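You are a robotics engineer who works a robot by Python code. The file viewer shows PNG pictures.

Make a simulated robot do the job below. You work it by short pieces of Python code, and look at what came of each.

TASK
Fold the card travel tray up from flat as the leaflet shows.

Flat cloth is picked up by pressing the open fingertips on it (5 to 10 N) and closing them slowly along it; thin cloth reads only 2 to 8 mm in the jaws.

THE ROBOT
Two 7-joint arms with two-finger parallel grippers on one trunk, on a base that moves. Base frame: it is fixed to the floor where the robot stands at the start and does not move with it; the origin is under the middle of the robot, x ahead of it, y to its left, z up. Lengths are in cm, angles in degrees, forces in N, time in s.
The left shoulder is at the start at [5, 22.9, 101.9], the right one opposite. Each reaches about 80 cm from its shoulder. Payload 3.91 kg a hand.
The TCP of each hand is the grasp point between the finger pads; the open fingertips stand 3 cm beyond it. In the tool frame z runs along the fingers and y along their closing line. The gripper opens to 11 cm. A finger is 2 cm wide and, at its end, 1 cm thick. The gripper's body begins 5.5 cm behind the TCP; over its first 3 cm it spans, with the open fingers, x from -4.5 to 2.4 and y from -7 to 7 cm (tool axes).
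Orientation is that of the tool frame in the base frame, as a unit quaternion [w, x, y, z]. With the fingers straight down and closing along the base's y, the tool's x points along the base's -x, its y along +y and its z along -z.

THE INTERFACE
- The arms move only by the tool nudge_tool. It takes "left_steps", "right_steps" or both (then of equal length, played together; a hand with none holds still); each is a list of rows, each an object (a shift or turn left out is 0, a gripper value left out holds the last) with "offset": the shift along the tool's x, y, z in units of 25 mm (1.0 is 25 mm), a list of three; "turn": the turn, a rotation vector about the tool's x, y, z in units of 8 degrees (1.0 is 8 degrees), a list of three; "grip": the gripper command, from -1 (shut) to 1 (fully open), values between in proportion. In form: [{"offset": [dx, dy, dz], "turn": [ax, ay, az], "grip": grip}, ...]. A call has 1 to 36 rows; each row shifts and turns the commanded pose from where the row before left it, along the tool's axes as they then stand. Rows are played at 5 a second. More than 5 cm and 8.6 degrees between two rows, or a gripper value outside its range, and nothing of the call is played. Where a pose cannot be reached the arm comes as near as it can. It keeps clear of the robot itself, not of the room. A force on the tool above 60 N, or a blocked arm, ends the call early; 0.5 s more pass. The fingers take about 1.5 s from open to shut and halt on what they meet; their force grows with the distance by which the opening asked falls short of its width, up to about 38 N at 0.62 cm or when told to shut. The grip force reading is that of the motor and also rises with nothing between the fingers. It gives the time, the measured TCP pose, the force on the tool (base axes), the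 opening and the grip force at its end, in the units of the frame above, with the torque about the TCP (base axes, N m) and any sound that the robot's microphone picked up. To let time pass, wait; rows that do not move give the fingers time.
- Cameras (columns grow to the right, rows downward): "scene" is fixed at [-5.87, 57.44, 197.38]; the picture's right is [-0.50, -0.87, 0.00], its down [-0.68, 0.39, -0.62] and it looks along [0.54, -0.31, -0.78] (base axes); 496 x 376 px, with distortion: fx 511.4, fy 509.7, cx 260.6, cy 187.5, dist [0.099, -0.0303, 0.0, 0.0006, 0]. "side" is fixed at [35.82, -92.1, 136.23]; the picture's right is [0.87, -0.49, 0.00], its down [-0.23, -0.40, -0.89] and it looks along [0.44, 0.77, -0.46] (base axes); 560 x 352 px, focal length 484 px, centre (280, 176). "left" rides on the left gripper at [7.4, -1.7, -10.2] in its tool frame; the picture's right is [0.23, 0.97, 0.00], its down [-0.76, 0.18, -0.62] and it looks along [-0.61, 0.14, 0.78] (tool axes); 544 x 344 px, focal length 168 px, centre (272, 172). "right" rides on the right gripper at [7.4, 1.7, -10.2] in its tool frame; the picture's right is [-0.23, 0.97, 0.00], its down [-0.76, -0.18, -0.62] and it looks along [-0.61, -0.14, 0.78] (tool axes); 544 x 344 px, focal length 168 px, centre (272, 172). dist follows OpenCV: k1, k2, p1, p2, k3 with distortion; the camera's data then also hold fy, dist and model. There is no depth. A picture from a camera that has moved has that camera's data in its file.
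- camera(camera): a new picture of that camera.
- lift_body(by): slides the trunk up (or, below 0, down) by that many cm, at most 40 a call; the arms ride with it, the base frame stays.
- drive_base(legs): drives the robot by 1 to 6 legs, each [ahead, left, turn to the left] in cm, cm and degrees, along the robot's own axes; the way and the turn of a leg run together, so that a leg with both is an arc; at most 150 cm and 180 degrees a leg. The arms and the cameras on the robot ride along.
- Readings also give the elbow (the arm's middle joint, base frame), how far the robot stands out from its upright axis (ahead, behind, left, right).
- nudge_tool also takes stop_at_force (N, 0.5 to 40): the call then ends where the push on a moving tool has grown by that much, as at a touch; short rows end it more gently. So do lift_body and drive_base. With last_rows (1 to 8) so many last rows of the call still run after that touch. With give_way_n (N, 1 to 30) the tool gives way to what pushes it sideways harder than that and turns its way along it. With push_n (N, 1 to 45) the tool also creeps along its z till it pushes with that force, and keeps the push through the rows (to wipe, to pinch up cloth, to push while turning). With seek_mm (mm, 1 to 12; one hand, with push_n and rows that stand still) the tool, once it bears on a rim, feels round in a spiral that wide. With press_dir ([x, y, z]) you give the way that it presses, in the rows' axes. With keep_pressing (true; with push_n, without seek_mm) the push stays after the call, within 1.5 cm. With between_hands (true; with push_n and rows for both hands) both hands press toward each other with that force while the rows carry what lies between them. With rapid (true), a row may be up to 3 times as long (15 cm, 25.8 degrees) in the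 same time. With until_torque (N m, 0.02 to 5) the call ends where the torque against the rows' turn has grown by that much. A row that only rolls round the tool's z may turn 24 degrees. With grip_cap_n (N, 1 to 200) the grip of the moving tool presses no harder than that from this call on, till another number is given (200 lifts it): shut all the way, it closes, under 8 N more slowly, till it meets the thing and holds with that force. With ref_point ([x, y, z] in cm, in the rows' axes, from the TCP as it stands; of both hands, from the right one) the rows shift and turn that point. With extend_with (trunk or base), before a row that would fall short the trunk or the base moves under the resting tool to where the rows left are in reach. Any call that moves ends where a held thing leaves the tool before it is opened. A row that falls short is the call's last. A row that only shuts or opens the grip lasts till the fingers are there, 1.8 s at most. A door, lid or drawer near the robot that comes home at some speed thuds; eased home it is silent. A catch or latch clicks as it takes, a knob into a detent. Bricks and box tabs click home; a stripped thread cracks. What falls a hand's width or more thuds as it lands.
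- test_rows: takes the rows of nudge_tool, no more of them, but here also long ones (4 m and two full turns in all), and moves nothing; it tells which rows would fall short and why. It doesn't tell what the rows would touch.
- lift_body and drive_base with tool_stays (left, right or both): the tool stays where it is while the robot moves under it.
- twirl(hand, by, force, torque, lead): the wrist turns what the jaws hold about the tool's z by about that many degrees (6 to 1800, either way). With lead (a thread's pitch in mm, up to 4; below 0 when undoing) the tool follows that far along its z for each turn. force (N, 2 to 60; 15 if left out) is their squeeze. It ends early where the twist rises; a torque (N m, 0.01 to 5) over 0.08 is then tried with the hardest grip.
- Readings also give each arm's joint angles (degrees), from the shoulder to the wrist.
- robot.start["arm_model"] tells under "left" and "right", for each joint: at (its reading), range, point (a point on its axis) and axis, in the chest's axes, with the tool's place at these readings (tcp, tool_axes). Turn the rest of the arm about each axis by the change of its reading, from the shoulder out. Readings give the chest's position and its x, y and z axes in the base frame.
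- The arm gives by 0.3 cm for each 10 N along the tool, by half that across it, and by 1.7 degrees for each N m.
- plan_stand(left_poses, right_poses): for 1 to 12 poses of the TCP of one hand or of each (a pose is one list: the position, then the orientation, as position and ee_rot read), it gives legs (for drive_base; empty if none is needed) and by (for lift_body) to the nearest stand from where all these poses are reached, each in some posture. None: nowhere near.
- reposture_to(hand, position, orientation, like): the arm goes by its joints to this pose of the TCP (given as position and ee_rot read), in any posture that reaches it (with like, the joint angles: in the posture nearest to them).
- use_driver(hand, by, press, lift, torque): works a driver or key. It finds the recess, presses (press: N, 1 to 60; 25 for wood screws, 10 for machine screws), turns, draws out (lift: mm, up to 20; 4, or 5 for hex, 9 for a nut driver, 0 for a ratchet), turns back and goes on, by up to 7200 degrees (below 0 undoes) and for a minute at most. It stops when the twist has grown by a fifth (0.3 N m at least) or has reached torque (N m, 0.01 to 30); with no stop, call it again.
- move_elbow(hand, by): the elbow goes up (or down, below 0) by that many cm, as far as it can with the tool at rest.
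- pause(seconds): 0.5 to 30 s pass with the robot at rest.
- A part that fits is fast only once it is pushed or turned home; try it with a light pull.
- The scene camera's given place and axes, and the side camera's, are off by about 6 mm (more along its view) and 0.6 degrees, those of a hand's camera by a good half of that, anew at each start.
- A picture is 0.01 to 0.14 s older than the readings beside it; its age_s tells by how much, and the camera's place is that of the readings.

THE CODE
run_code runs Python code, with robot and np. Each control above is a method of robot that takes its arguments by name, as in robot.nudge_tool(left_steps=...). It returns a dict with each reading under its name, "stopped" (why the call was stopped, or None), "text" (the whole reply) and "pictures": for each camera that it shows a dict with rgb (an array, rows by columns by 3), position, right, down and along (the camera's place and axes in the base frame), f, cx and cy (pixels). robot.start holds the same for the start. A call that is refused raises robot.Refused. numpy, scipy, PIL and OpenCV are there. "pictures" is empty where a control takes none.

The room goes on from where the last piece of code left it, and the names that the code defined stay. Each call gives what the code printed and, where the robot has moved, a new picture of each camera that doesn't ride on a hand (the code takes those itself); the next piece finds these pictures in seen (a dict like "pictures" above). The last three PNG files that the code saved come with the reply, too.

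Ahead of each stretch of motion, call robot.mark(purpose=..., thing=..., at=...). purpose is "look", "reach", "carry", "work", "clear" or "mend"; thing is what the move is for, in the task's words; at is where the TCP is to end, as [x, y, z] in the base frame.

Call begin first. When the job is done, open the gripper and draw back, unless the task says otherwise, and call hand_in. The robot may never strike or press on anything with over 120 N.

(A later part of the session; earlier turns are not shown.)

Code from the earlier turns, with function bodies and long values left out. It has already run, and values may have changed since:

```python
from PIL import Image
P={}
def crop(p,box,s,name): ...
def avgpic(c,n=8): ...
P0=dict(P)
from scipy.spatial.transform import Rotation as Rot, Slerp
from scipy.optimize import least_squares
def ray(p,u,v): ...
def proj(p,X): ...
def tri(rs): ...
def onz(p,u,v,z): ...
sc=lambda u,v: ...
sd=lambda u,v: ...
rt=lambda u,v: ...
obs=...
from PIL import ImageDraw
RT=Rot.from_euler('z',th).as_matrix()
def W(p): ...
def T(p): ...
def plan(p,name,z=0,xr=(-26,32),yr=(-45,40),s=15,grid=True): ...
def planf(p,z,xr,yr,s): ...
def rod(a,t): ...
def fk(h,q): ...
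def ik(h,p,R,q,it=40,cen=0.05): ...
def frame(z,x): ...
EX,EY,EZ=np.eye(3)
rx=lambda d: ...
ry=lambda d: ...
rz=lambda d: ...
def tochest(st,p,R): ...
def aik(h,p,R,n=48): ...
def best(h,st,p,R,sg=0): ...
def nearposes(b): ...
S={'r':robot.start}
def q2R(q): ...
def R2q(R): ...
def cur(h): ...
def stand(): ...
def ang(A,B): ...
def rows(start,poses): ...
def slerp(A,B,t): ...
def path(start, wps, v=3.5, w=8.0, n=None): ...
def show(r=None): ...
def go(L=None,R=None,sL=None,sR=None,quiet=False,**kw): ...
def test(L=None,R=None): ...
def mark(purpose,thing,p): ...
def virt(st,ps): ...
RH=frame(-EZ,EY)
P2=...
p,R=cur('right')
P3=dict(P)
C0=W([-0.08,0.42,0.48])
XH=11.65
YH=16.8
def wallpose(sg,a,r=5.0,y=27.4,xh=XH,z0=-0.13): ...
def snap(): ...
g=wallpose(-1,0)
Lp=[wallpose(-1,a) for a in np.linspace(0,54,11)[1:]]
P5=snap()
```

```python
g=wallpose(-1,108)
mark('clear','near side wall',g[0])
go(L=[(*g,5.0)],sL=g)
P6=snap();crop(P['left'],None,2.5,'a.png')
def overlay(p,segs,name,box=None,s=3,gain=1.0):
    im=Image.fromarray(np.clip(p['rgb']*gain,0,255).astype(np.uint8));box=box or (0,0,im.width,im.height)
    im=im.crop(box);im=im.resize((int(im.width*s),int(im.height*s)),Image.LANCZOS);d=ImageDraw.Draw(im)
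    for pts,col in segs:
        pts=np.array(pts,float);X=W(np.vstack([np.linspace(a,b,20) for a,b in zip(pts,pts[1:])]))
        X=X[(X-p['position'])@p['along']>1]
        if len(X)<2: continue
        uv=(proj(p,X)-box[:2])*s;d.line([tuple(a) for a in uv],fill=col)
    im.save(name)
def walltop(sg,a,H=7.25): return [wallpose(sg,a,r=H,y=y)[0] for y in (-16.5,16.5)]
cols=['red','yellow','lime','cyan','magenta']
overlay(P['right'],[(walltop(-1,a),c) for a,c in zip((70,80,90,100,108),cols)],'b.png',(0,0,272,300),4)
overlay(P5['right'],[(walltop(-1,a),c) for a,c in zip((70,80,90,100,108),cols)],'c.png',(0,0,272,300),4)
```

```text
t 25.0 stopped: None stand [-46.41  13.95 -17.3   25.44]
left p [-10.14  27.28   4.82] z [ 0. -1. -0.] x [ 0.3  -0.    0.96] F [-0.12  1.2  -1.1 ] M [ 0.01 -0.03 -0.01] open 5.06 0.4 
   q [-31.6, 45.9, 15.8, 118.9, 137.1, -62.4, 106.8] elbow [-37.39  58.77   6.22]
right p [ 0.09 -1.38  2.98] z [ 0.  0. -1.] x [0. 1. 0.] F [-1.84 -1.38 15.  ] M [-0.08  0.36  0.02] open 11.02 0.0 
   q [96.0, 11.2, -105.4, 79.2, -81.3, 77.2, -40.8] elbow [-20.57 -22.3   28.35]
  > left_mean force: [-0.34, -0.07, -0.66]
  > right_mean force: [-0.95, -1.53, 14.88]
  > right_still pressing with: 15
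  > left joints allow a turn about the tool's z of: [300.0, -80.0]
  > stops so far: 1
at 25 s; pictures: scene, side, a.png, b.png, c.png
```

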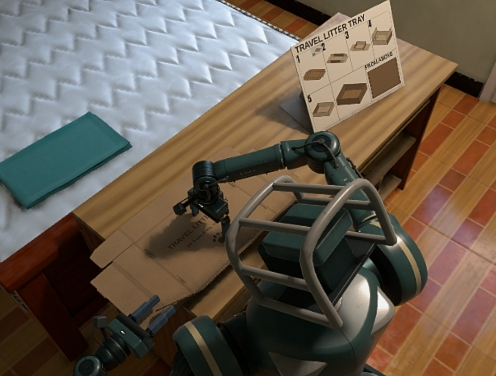

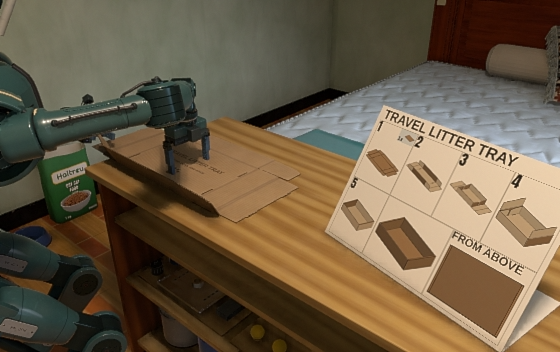

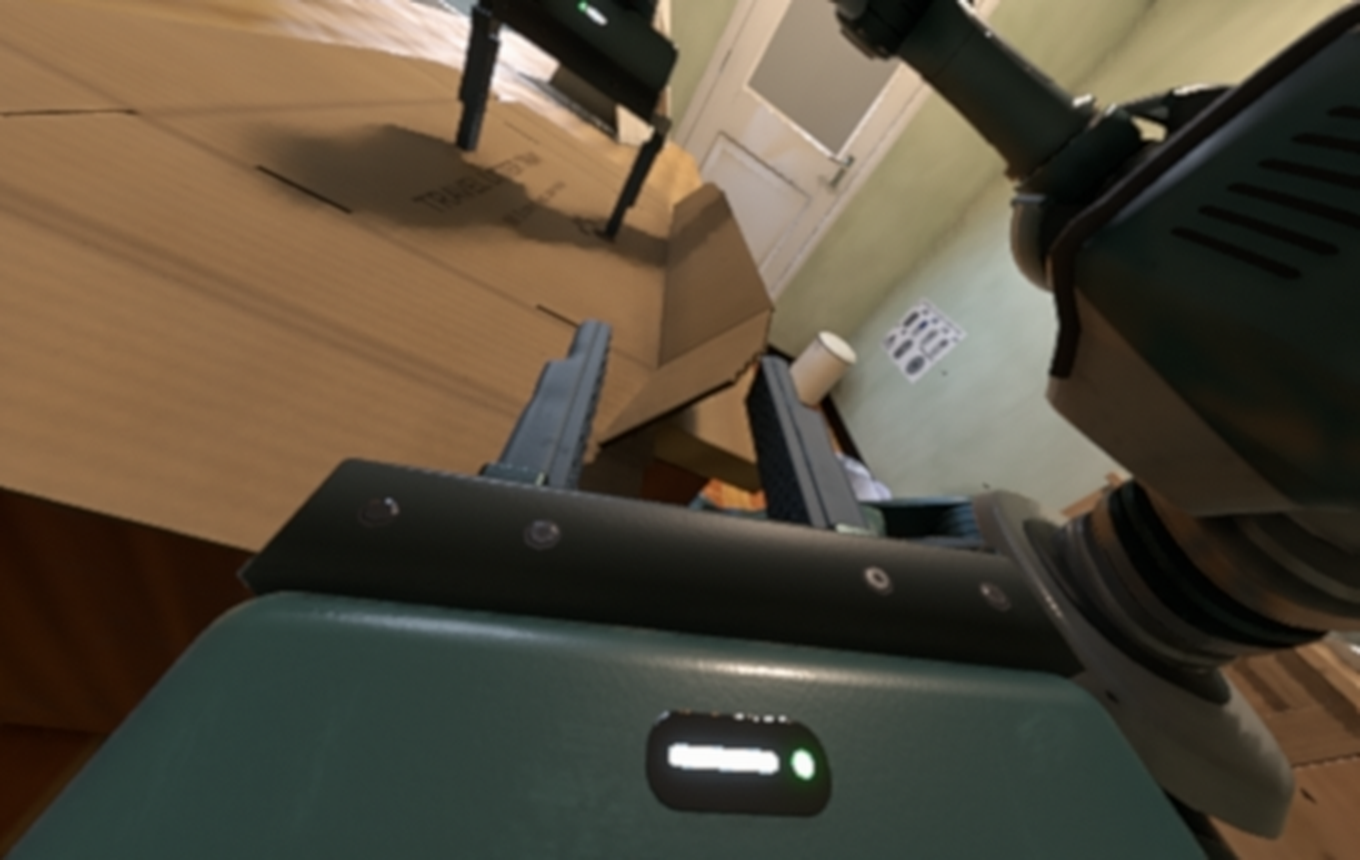

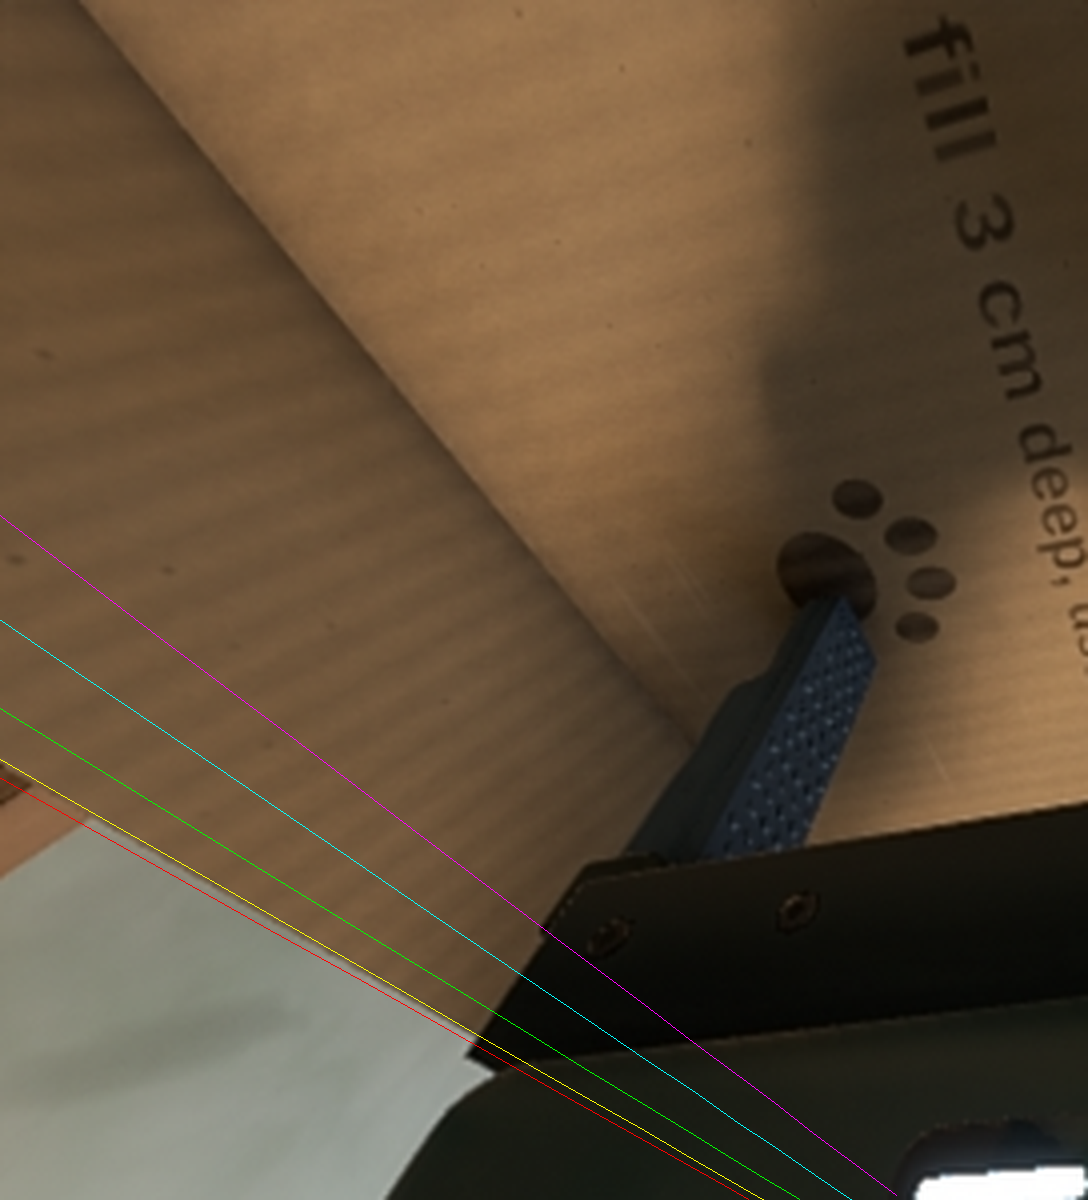

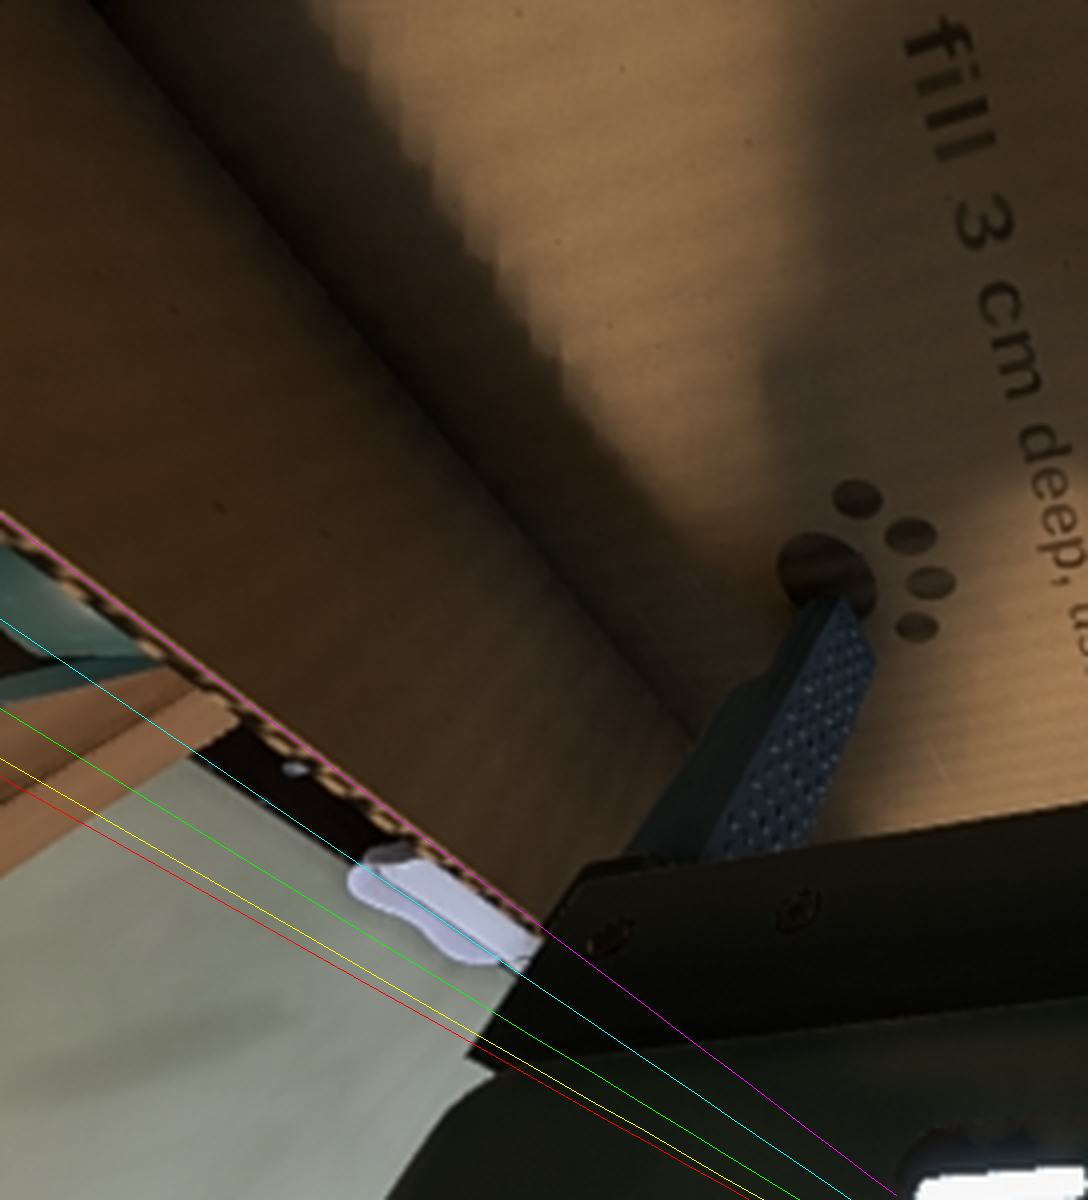

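```python
H=7.25; EL=10.9; YE=16.55; HO=7.25; SW=0.85; HI=7.1
def side_pts(sg,a):
    o=np.array([sg*XH,0,-0.13]);u=ry(-sg*a)@[sg,0,0];n=ry(-sg*a)@EZ
    return o,u,n
def ear_frame(sg,e,a,b):
    o,u,n=side_pts(sg,a);o=o+[0,e*YE,0];br=np.radians(b)
    d=e*EY*np.cos(br)+n*np.sin(br); nn=-e*EY*np.sin(br)+n*np.cos(br)
    return o,u,d,nn
EAR=[(0,0.2),(EL,0.35),(EL,5.6),(8.2,6.6),(0,7.15)]
def ear_pts(sg,e,a,b):
    o,u,d,_=ear_frame(sg,e,a,b);return [o+d*s+u*t for s,t in EAR]
def end_prof(e,a1,a2,a3):
    p=np.array([0,e*YH,-0.13]);out=[p];a=0
    for L,da in ((HO,a1),(SW,a2),(HI,a3)):
        a+=np.radians(da);p=p+L*np.array([0,e*np.cos(a),np.sin(a)]);out.append(p)
    return out
def model(N=0,F=0,NL=0,NR=0,FL=0,FR=0,Le=(0,0,0),Re=(0,0,0),col='lime'):
    sg_=[]
    for sg,a,bl,br in ((-1,N,NL,NR),(1,F,FL,FR)):
        o,u,n=side_pts(sg,a);sg_.append(([o+EY*YE,o+EY*YE+u*H,o-EY*YE+u*H,o-EY*YE,o+EY*YE],col))
        sg_+= [(ear_pts(sg,1,a,bl),col),(ear_pts(sg,-1,a,br),col)]
    for e,A in ((1,Le),(-1,Re)):
        pr=end_prof(e,*A);ws=[11.75,11.75,11.4,11.15]
        for p,w in zip(pr,ws): sg_.append(([p-EX*w,p+EX*w],'cyan'))
        for s in (1,-1): sg_.append(([p+s*EX*w for p,w in zip(pr,ws)],'cyan'))
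    return sg_
X3={'FL':[XH,YH,0],'NL':[-XH,YH,0],'NR':[-XH,-YH,0],'FR':[XH,-YH,0],'LtF':[11.15,32,0],'LtN':[-11.15,32,0],'RtF':[11.15,-32,0],'RtN':[-11.15,-32,0]}
CAL={}
def adj(p,x):
    q=dict(p);Rr=Rot.from_rotvec(np.radians(x[3:])).as_matrix()
    q['position']=p['position']+x[:3]
    for k in ('right','down','along'): q[k]=Rr@p[k]
    return q
print(P['scene']['position'],P0['scene']['position'])
off=C0-np.array([73.68,29.27,75.0])
for c in ('scene','side'):
    f=lambda x:np.r_[np.concatenate([proj(adj(P0[c],x),W(X3[k]))-obs[k][c] for k in X3])/0.4,(x[:3]-off)/1.0,x[3:]/0.8]
    s=least_squares(f,np.zeros(6));CAL[c]=s.x;print(c,s.x,np.abs(s.fun[:16]).max()*0.4)
def snap():
    for c in P:
        P[c]=avgpic(c,4)
        if c in CAL: P[c]=adj(P[c],CAL[c])
    return dict(P)
P6=snap()
m=model(N=58)
overlay(P['left'],m,'a.png',(0,0,400,250),3.5);overlay(P['scene'],m,'b.png',(80,130,330,376),4);overlay(P['side'],m,'c.png',(70,105,320,245),5)
```

```text
[ -5.87  57.44 197.38] [ -5.87  57.44 197.38]
scene [-0.13 -0.45 -0.13 -0.44 -0.13 -0.28] 0.8385215167055549
side [ 0.23 -0.16  0.81 -0.11  0.28  0.41] 0.8455268545456534
at 25 s; pictures: a.png, b.png, c.png
```

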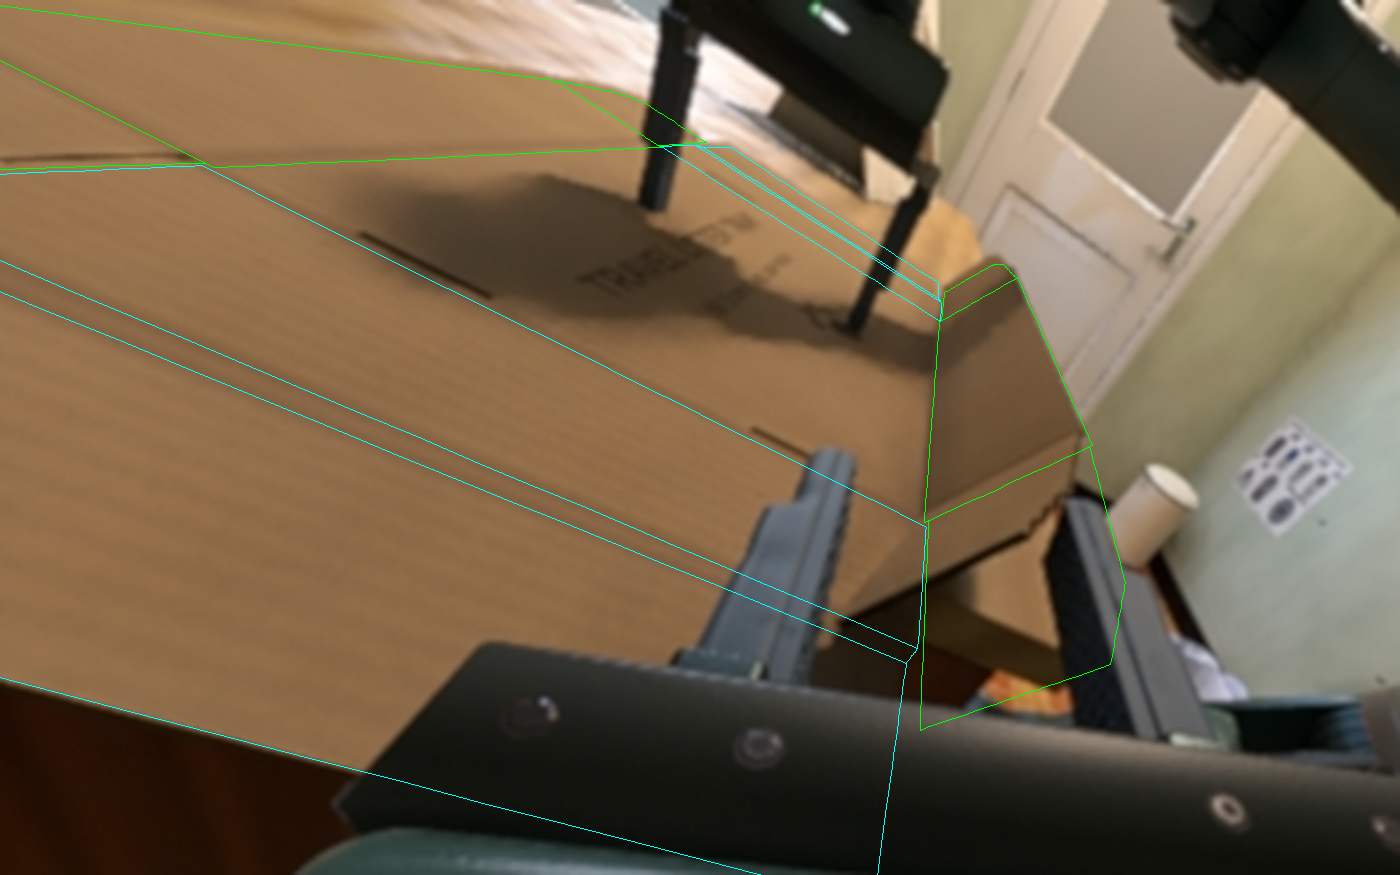

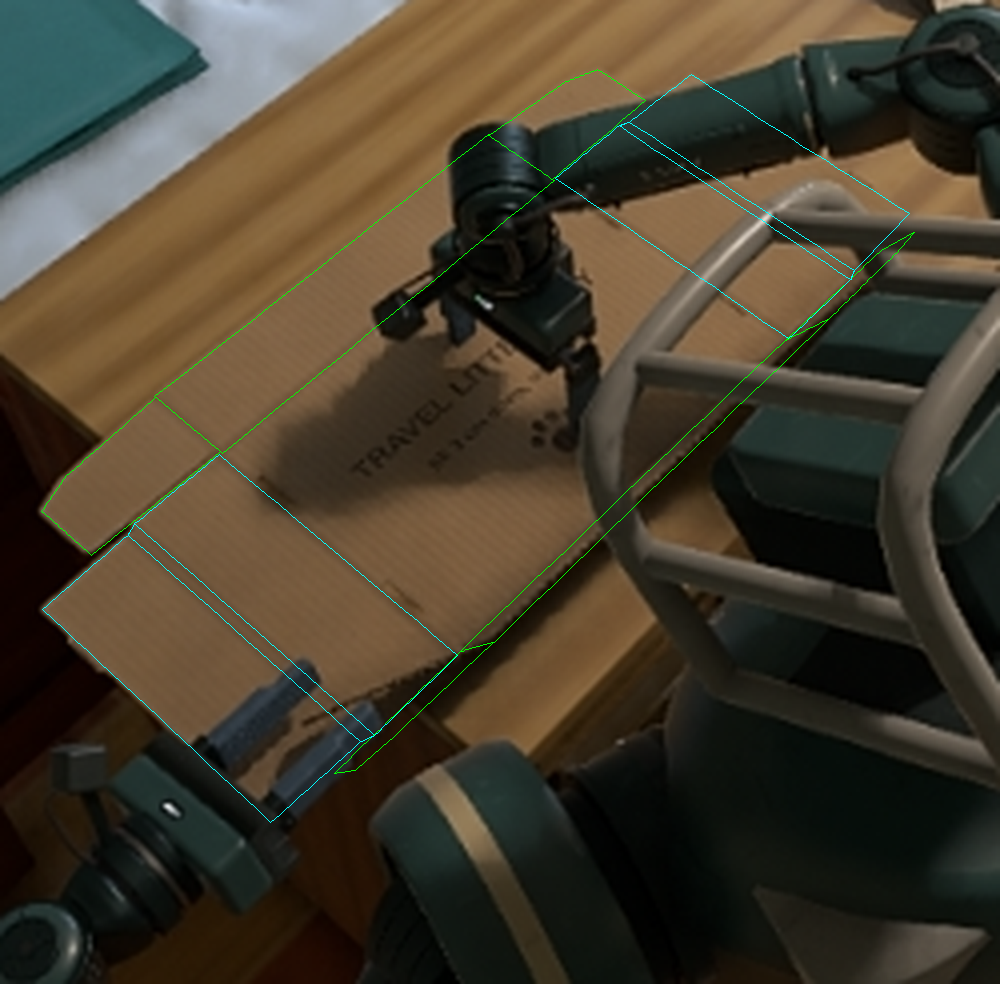

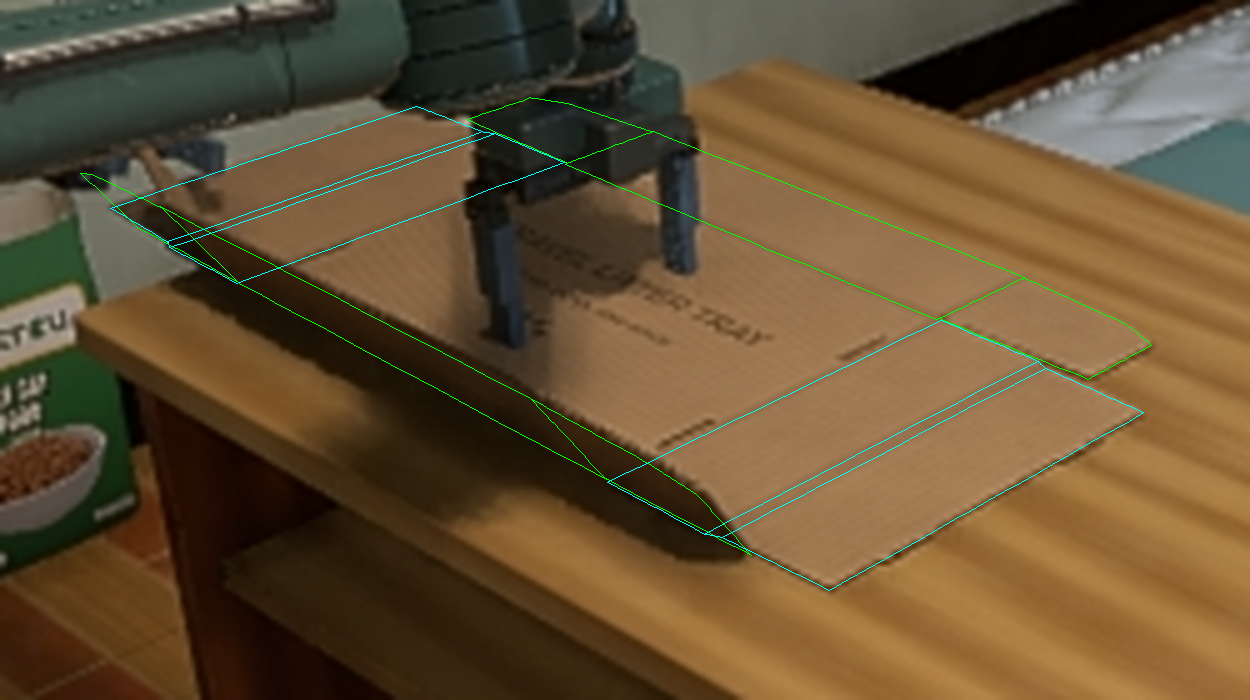

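```python
mark('reach','near side wall, by its ear',wallpose(-1,62,y=27.7)[0])
Lp=[(*wallpose(-1,a,y=y),o) for a,y,o in zip(np.linspace(108,62,8)[1:],np.linspace(27.4,27.7,8)[1:],[5,5,4.5,4,3,2.2,1.6])]
p,R=cur('right')
Rp=[(p,R,11),(p+[0,0,0.5],R,11),(p+[0,0,0.9],R,11)]+[(p+[0,0,0.9],R,6.5)]*4
go(Lp,Rp,sL=g)
go(R=[cur('right')]*6,push_n=18,keep_pressing=True)
P7=snap();m=model(N=62)
overlay(P['left'],m,'a.png',(0,0,400,250),3.5);overlay(P['right'],m,'b.png',None,2.5)
```

```text
t 27.1 stopped: None stand [-46.41  13.95 -17.3   25.44]
left p [-14.05  27.56   4.32] z [ 0. -1. -0.] x [-0.47 -0.    0.88] F [-0.29 -0.22  1.3 ] M [-0.01  0.03  0.01] open 1.57 0.1 
   q [-35.5, 31.6, 23.4, 124.2, 126.9, -71.9, 67.3] elbow [-43.16  54.82   3.18]
right p [ 0.16 -1.5   3.  ] z [-0.  0. -1.] x [0. 1. 0.] F [-0.03  0.85  0.2 ] M [ 0.05 -0.02 -0.02] open 6.58 0.1 
   q [96.2, 11.3, -105.3, 79.4, -81.1, 77.5, -40.7] elbow [-20.23 -22.36  28.32]
  > left joints allow a turn about the tool's z of: [240.0, -140.0]
  > right joints allow a turn about the tool's z of: [230.0, -130.0]
  > stops so far: 1
t 28.4 stopped: None stand [-46.42  13.94 -17.3   25.48]
left p [-14.11  27.63   4.41] z [ 0. -1. -0.] x [-0.47 -0.    0.88] F [-0.41 -0.28  0.  ] M [-0.01  0.    0.02] open 1.57 0.0 
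   q [-35.5, 31.6, 23.3, 124.1, 126.9, -71.9, 67.2] elbow [-43.15  54.42   3.03]
right p [ 0.21 -1.46  2.87] z [ 0.  0. -1.] x [0. 1. 0.] F [-2.51 -1.47 17.1 ] M [-0.04  0.15  0.04] open 6.56 0.1 
   q [95.9, 11.2, -105.3, 79.1, -81.4, 77.3, -40.8] elbow [-20.46 -22.07  28.43]
  > left_mean force: [0.01, -0.07, 0.13]
  > right_mean force: [-1.84, -2.58, 14.7]
  > right_still pressing with: 18
  > right joints allow a turn about the tool's z of: [230.0, -130.0]
  > stops so far: 1
at 28 s; pictures: scene, side, a.png, b.png
```

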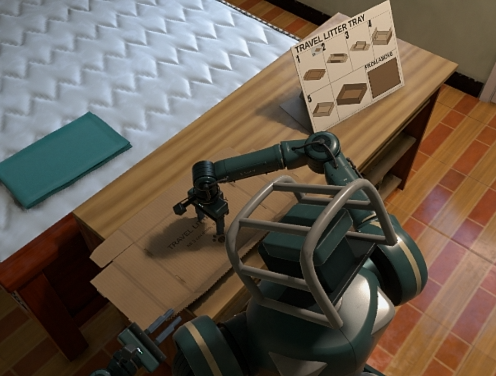

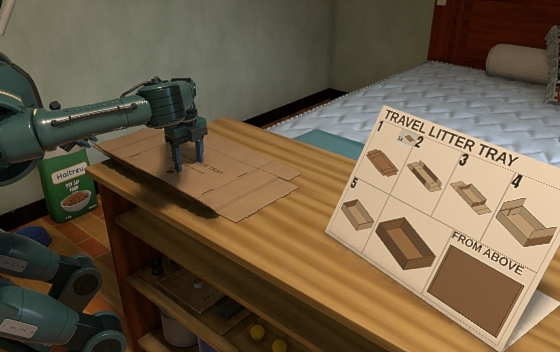

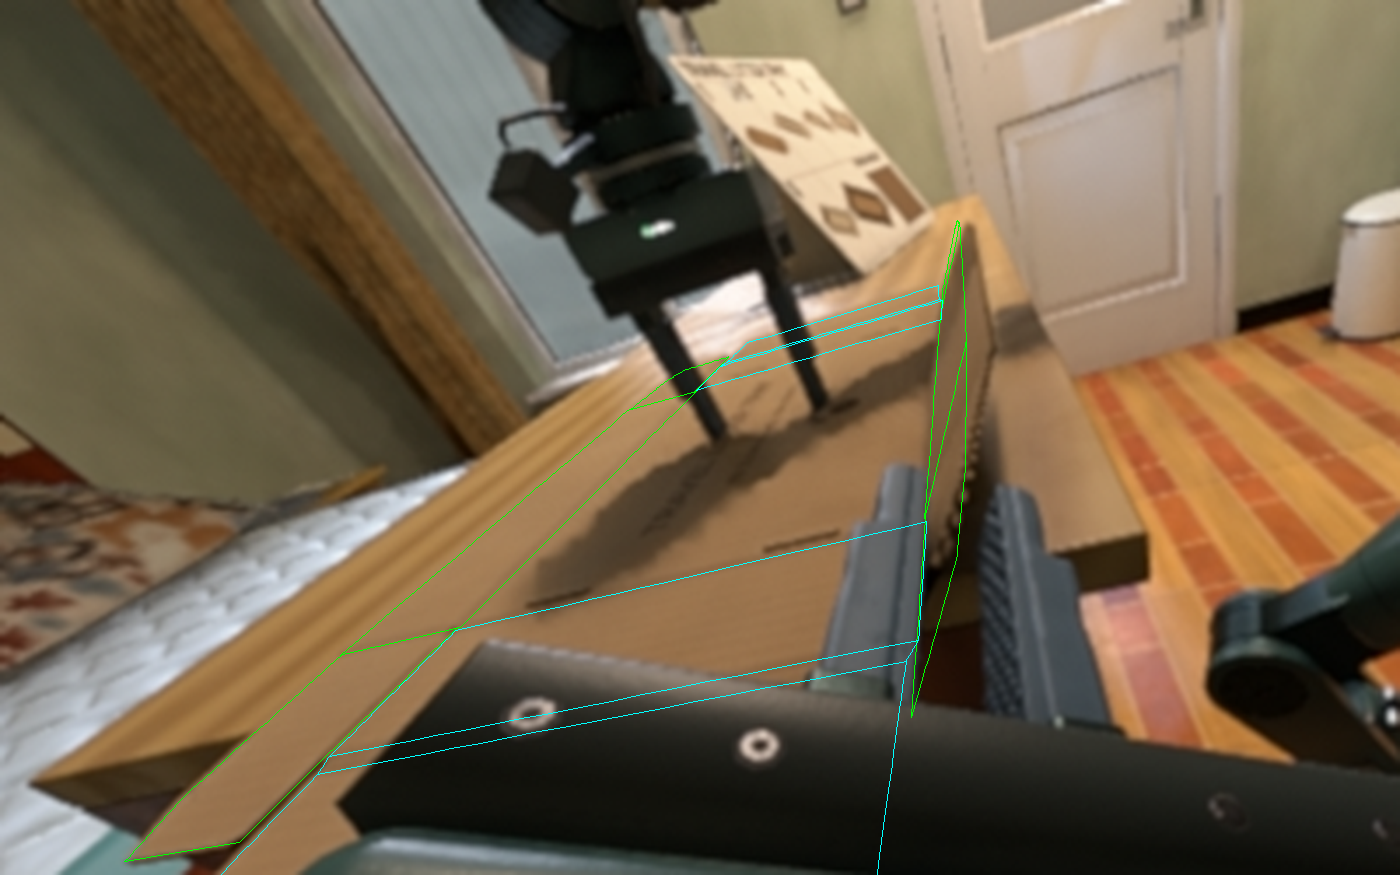

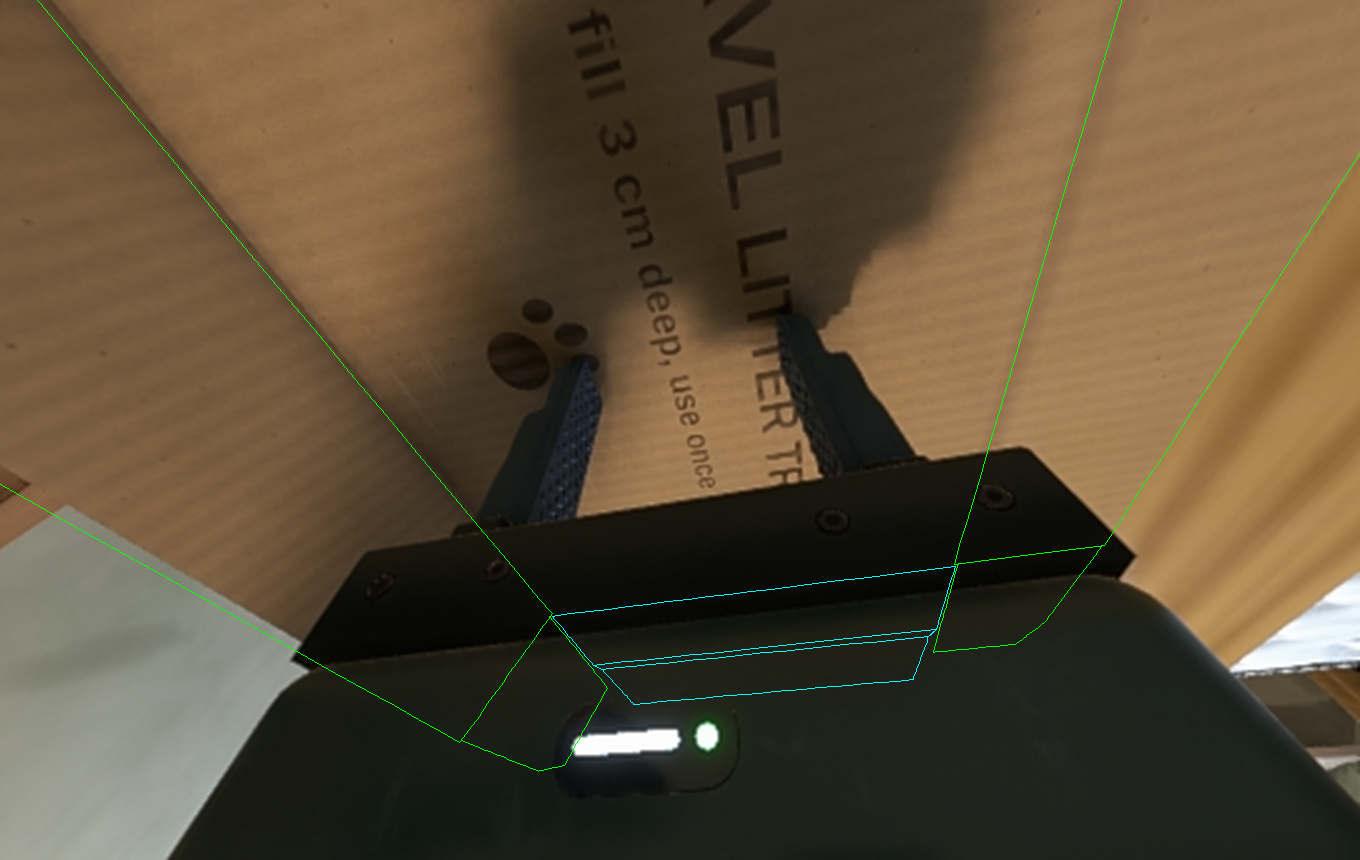

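```python
def hingeM(sg):
    r=S['r'];F=RT.T@np.array(r.get('left_mean force',r['left_ft_force']));M=RT.T@np.array(r['left_ft_torque'])
    d=(cur('left')[0]-[sg*XH,0,-0.13])/100
    return (M+np.cross(d,F))[1]*sg
wp=lambda sg,a:wallpose(sg,a,y=27.7)
g=wp(-1,62)
mark('work','near side wall: fold up',wp(-1,135)[0])
Lp=[(*g,0)]+[wp(-1,a) for a in np.linspace(62,110,9)[1:]]
go(L=Lp+[Lp[-1]]*3,sL=g,grip_cap_n=28);print('M',hingeM(-1));aN=110
for a2 in (122,134):
    if abs(hingeM(-1))>0.6 or S['r']['stopped']: break
    Lp=[wp(-1,a) for a in np.linspace(aN,a2,4)[1:]]
    go(L=Lp+[Lp[-1]]*3,sL=wp(-1,aN));aN=a2;print(aN,'M',hingeM(-1))
P8=snap();m=model(N=aN)
overlay(P['left'],m,'a.png',(0,0,400,250),3.5);overlay(P['right'],m,'b.png',None,2.5)
```

```text
t 31.6 stopped: None stand [-46.42  13.94 -17.3   25.48]
left p [-9.97 27.64  4.92] z [ 0. -1. -0.] x [0.32 0.   0.95] F [ 4.22 -2.49  6.3 ] M [ 0.1  -0.34  0.11] open 0.28 24.5 
   q [-31.6, 46.2, 16.2, 118.5, 137.6, -62.5, 108.5] elbow [-37.47  58.99   6.43]
right p [ 0.21 -1.46  2.87] z [ 0.  0. -1.] x [0. 1. 0.] F [-3.05 -1.5  17.  ] M [-0.05  0.12  0.03] open 6.56 0.0 
   q [95.9, 11.1, -105.3, 79.1, -81.4, 77.3, -40.8] elbow [-20.46 -22.07  28.43]
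  > left_mean force: [3.61, -0.48, 6.46]
  > right_mean force: [-2.11, -2.8, 17.33]
  > right_still pressing with: 18
  > left joints allow a turn about the tool's z of: [300.0, -80.0]
  > stops so far: 1
M 0.28287690107704105
t 32.9 stopped: None stand [-46.42  13.94 -17.3   25.49]
left p [-9.04 27.62  4.52] z [ 0.01 -1.   -0.  ] x [0.52 0.   0.86] F [ 5.02 -2.02 10.2 ] M [ 0.03 -0.37  0.08] open 0.28 24.5 
   q [-30.2, 49.4, 13.4, 116.4, 140.6, -60.6, 117.7] elbow [-35.83  59.57   7.4 ]
right p [ 0.21 -1.46  2.87] z [ 0.  0. -1.] x [0. 1. 0.] F [-3.4  -1.91 19.  ] M [-0.06  0.15  0.  ] open 6.56 0.1 
   q [95.9, 11.1, -105.3, 79.0, -81.4, 77.3, -40.8] elbow [-20.46 -22.07  28.43]
  > left_mean force: [5.83, 0.05, 8.69]
  > right_mean force: [-2.25, -3.13, 18.74]
  > right_still pressing with: 18
  > left joints allow a turn about the tool's z of: [310.0, -70.0]
  > stops so far: 1
122 M 0.34004875382252087
t 34.2 stopped: None stand [-46.42  13.94 -17.3   25.48]
left p [-8.09 27.63  3.77] z [ 0.01 -1.    0.  ] x [0.69 0.01 0.73] F [ 6.68 -3.65  5.9 ] M [-0.04 -0.33  0.11] open 0.28 24.6 
   q [-28.1, 52.2, 9.5, 113.6, 144.1, -59.8, 126.5] elbow [-34.14  60.05   7.71]
right p [ 0.05 -1.36  2.94] z [ 0.  0. -1.] x [-0.  1.  0.] F [-0.29 -0.54 18.8 ] M [-0.02  0.34  0.08] open 6.55 0.4 
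   q [95.9, 11.2, -105.2, 79.1, -81.4, 77.3, -40.9] elbow [-20.46 -22.07  28.43]
  > left_mean force: [7.0, -1.01, 6.28]
  > right_mean force: [-1.81, -1.61, 17.4]
  > right_still pressing with: 18
  > left joints allow a turn about the tool's z of: [330.0, -60.0]
  > stops so far: 1
134 M 0.3128097621833671
at 34 s; pictures: scene, side, a.png, b.png
```

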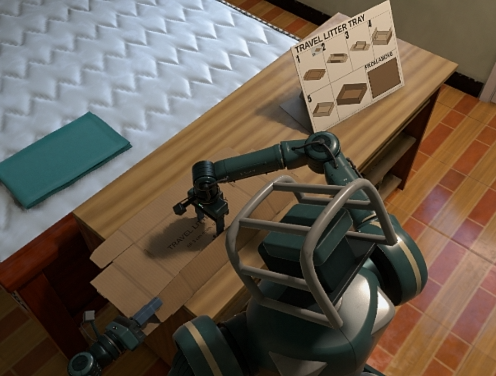

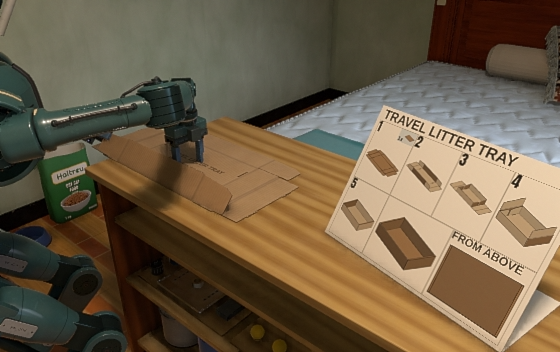

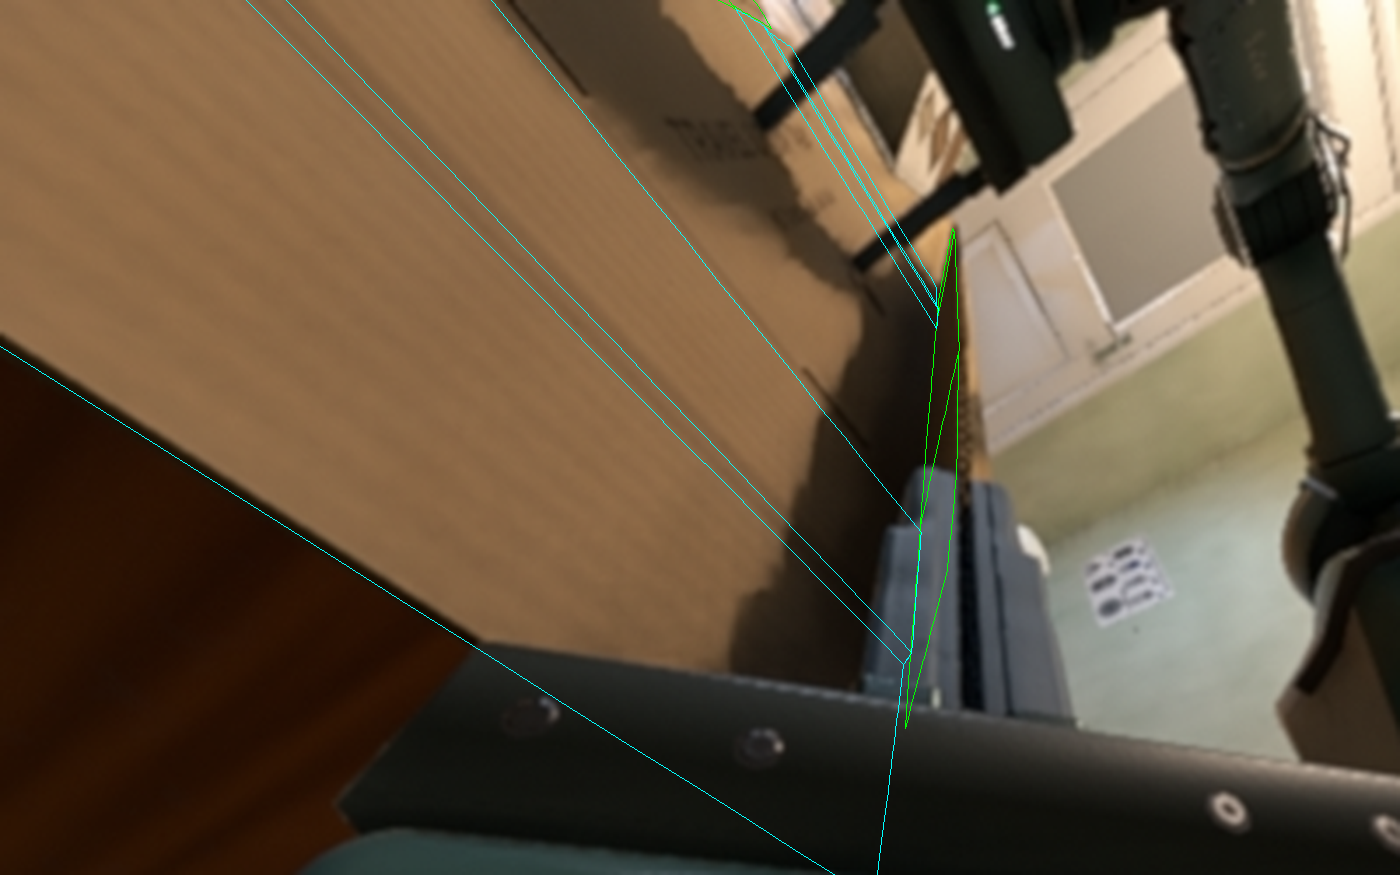

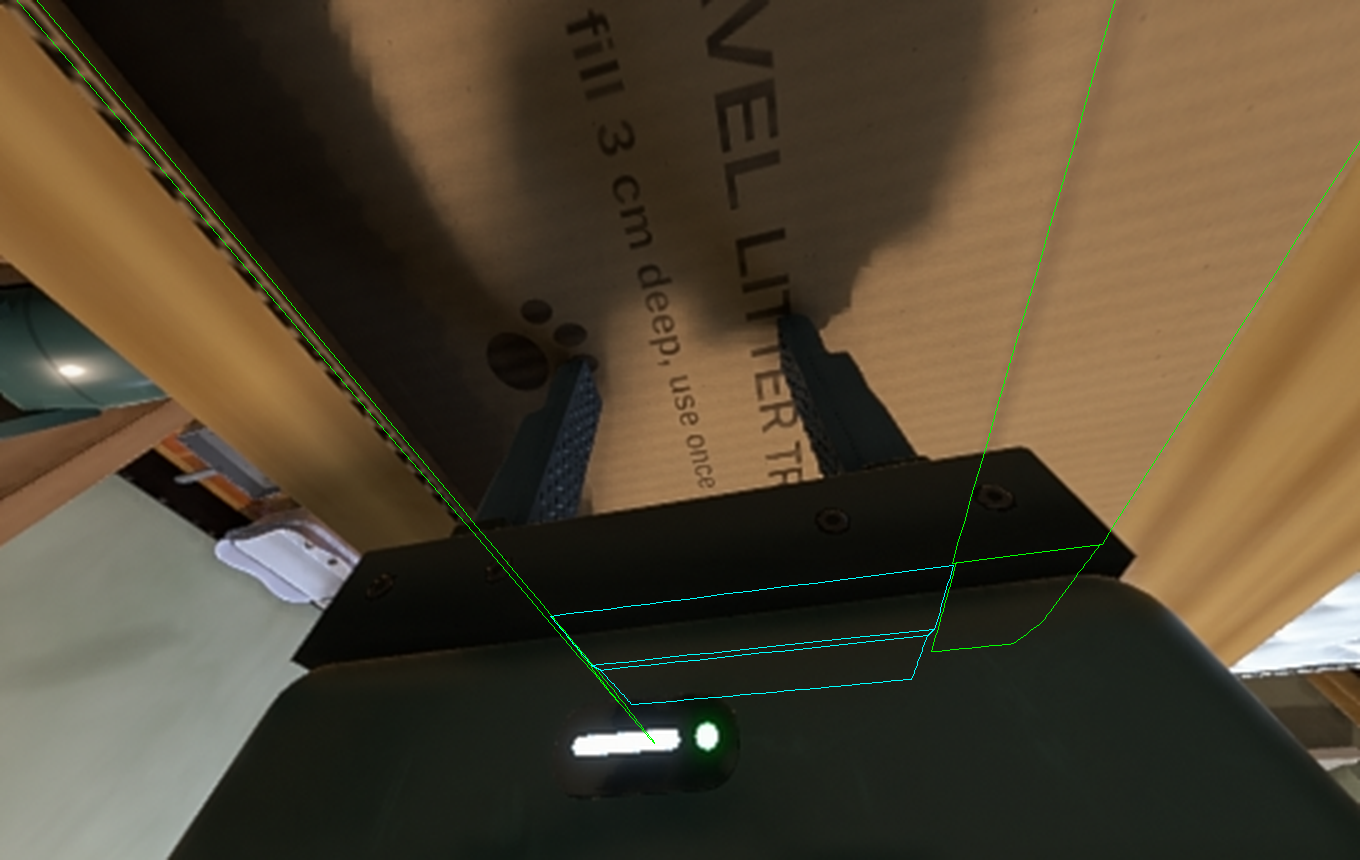

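```python
Lp=[wp(-1,a) for a in (138,141,143,143)]+[wp(-1,a) for a in np.linspace(143,88,9)[1:]]
go(L=Lp+[Lp[-1]]*2,sL=wp(-1,134));Mh=hingeM(-1);print('M',Mh)
if abs(Mh)<0.07:
    mark('clear','near side wall',Lp[-1][0])
    go(L=[(*Lp[-1],3.0)],sL=Lp[-1])
P9=snap();m=model(N=88)
overlay(P['left'],m,'a.png',(0,0,400,250),3.5);overlay(P['right'],m,'b.png',None,2.5);overlay(P['side'],m,'c.png',(70,105,320,245),5)
```

```text
t 37.1 stopped: None stand [-46.41  13.95 -17.3   25.34]
left p [-12.05  27.5    4.98] z [ 0.01 -1.   -0.  ] x [-0.04 -0.    1.  ] F [ 1.26 -0.64  3.9 ] M [ 0.03 -0.12  0.14] open 0.23 20.5 
   q [-32.8, 37.0, 21.3, 122.1, 130.2, -68.2, 93.2] elbow [-40.55  56.18   3.73]
right p [ 0.05 -1.36  2.94] z [ 0.  0. -1.] x [-0.  1.  0.] F [-0.66 -0.09 18.7 ] M [-0.06  0.31  0.07] open 6.55 0.6 
   q [95.9, 11.2, -105.2, 79.1, -81.4, 77.3, -41.0] elbow [-20.46 -22.07  28.43]
  > left_mean force: [1.1, -0.12, 4.63]
  > right_mean force: [0.06, -1.05, 17.51]
  > right_still pressing with: 18
  > left joints allow a turn about the tool's z of: [280.0, -110.0]
  > stops so far: 1
M 0.04734065618737833
t 39.4 stopped: None stand [-46.41  13.95 -17.3   25.34]
left p [-11.76  27.62   5.09] z [ 0.01 -1.    0.  ] x [-0.04  0.    1.  ] F [-0.09  0.35 -0.4 ] M [-0.    0.02  0.  ] open 3.02 0.0 
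   q [-32.2, 37.2, 20.9, 121.7, 130.2, -68.4, 93.1] elbow [-40.14  56.58   3.88]
right p [ 0.05 -1.36  2.94] z [ 0.  0. -1.] x [-0.  1.  0.] F [-0.67 -1.04 18.6 ] M [-0.07  0.26  0.04] open 6.55 1.0 
   q [95.9, 11.2, -105.2, 79.2, -81.4, 77.3, -40.9] elbow [-20.46 -22.07  28.43]
  > left_mean force: [-0.03, 0.34, -0.12]
  > right_mean force: [-0.25, -0.63, 17.91]
  > right_still pressing with: 18
  > left joints allow a turn about the tool's z of: [280.0, -110.0]
  > stops so far: 1
at 39 s; pictures: scene, side, a.png, b.png, c.png
```

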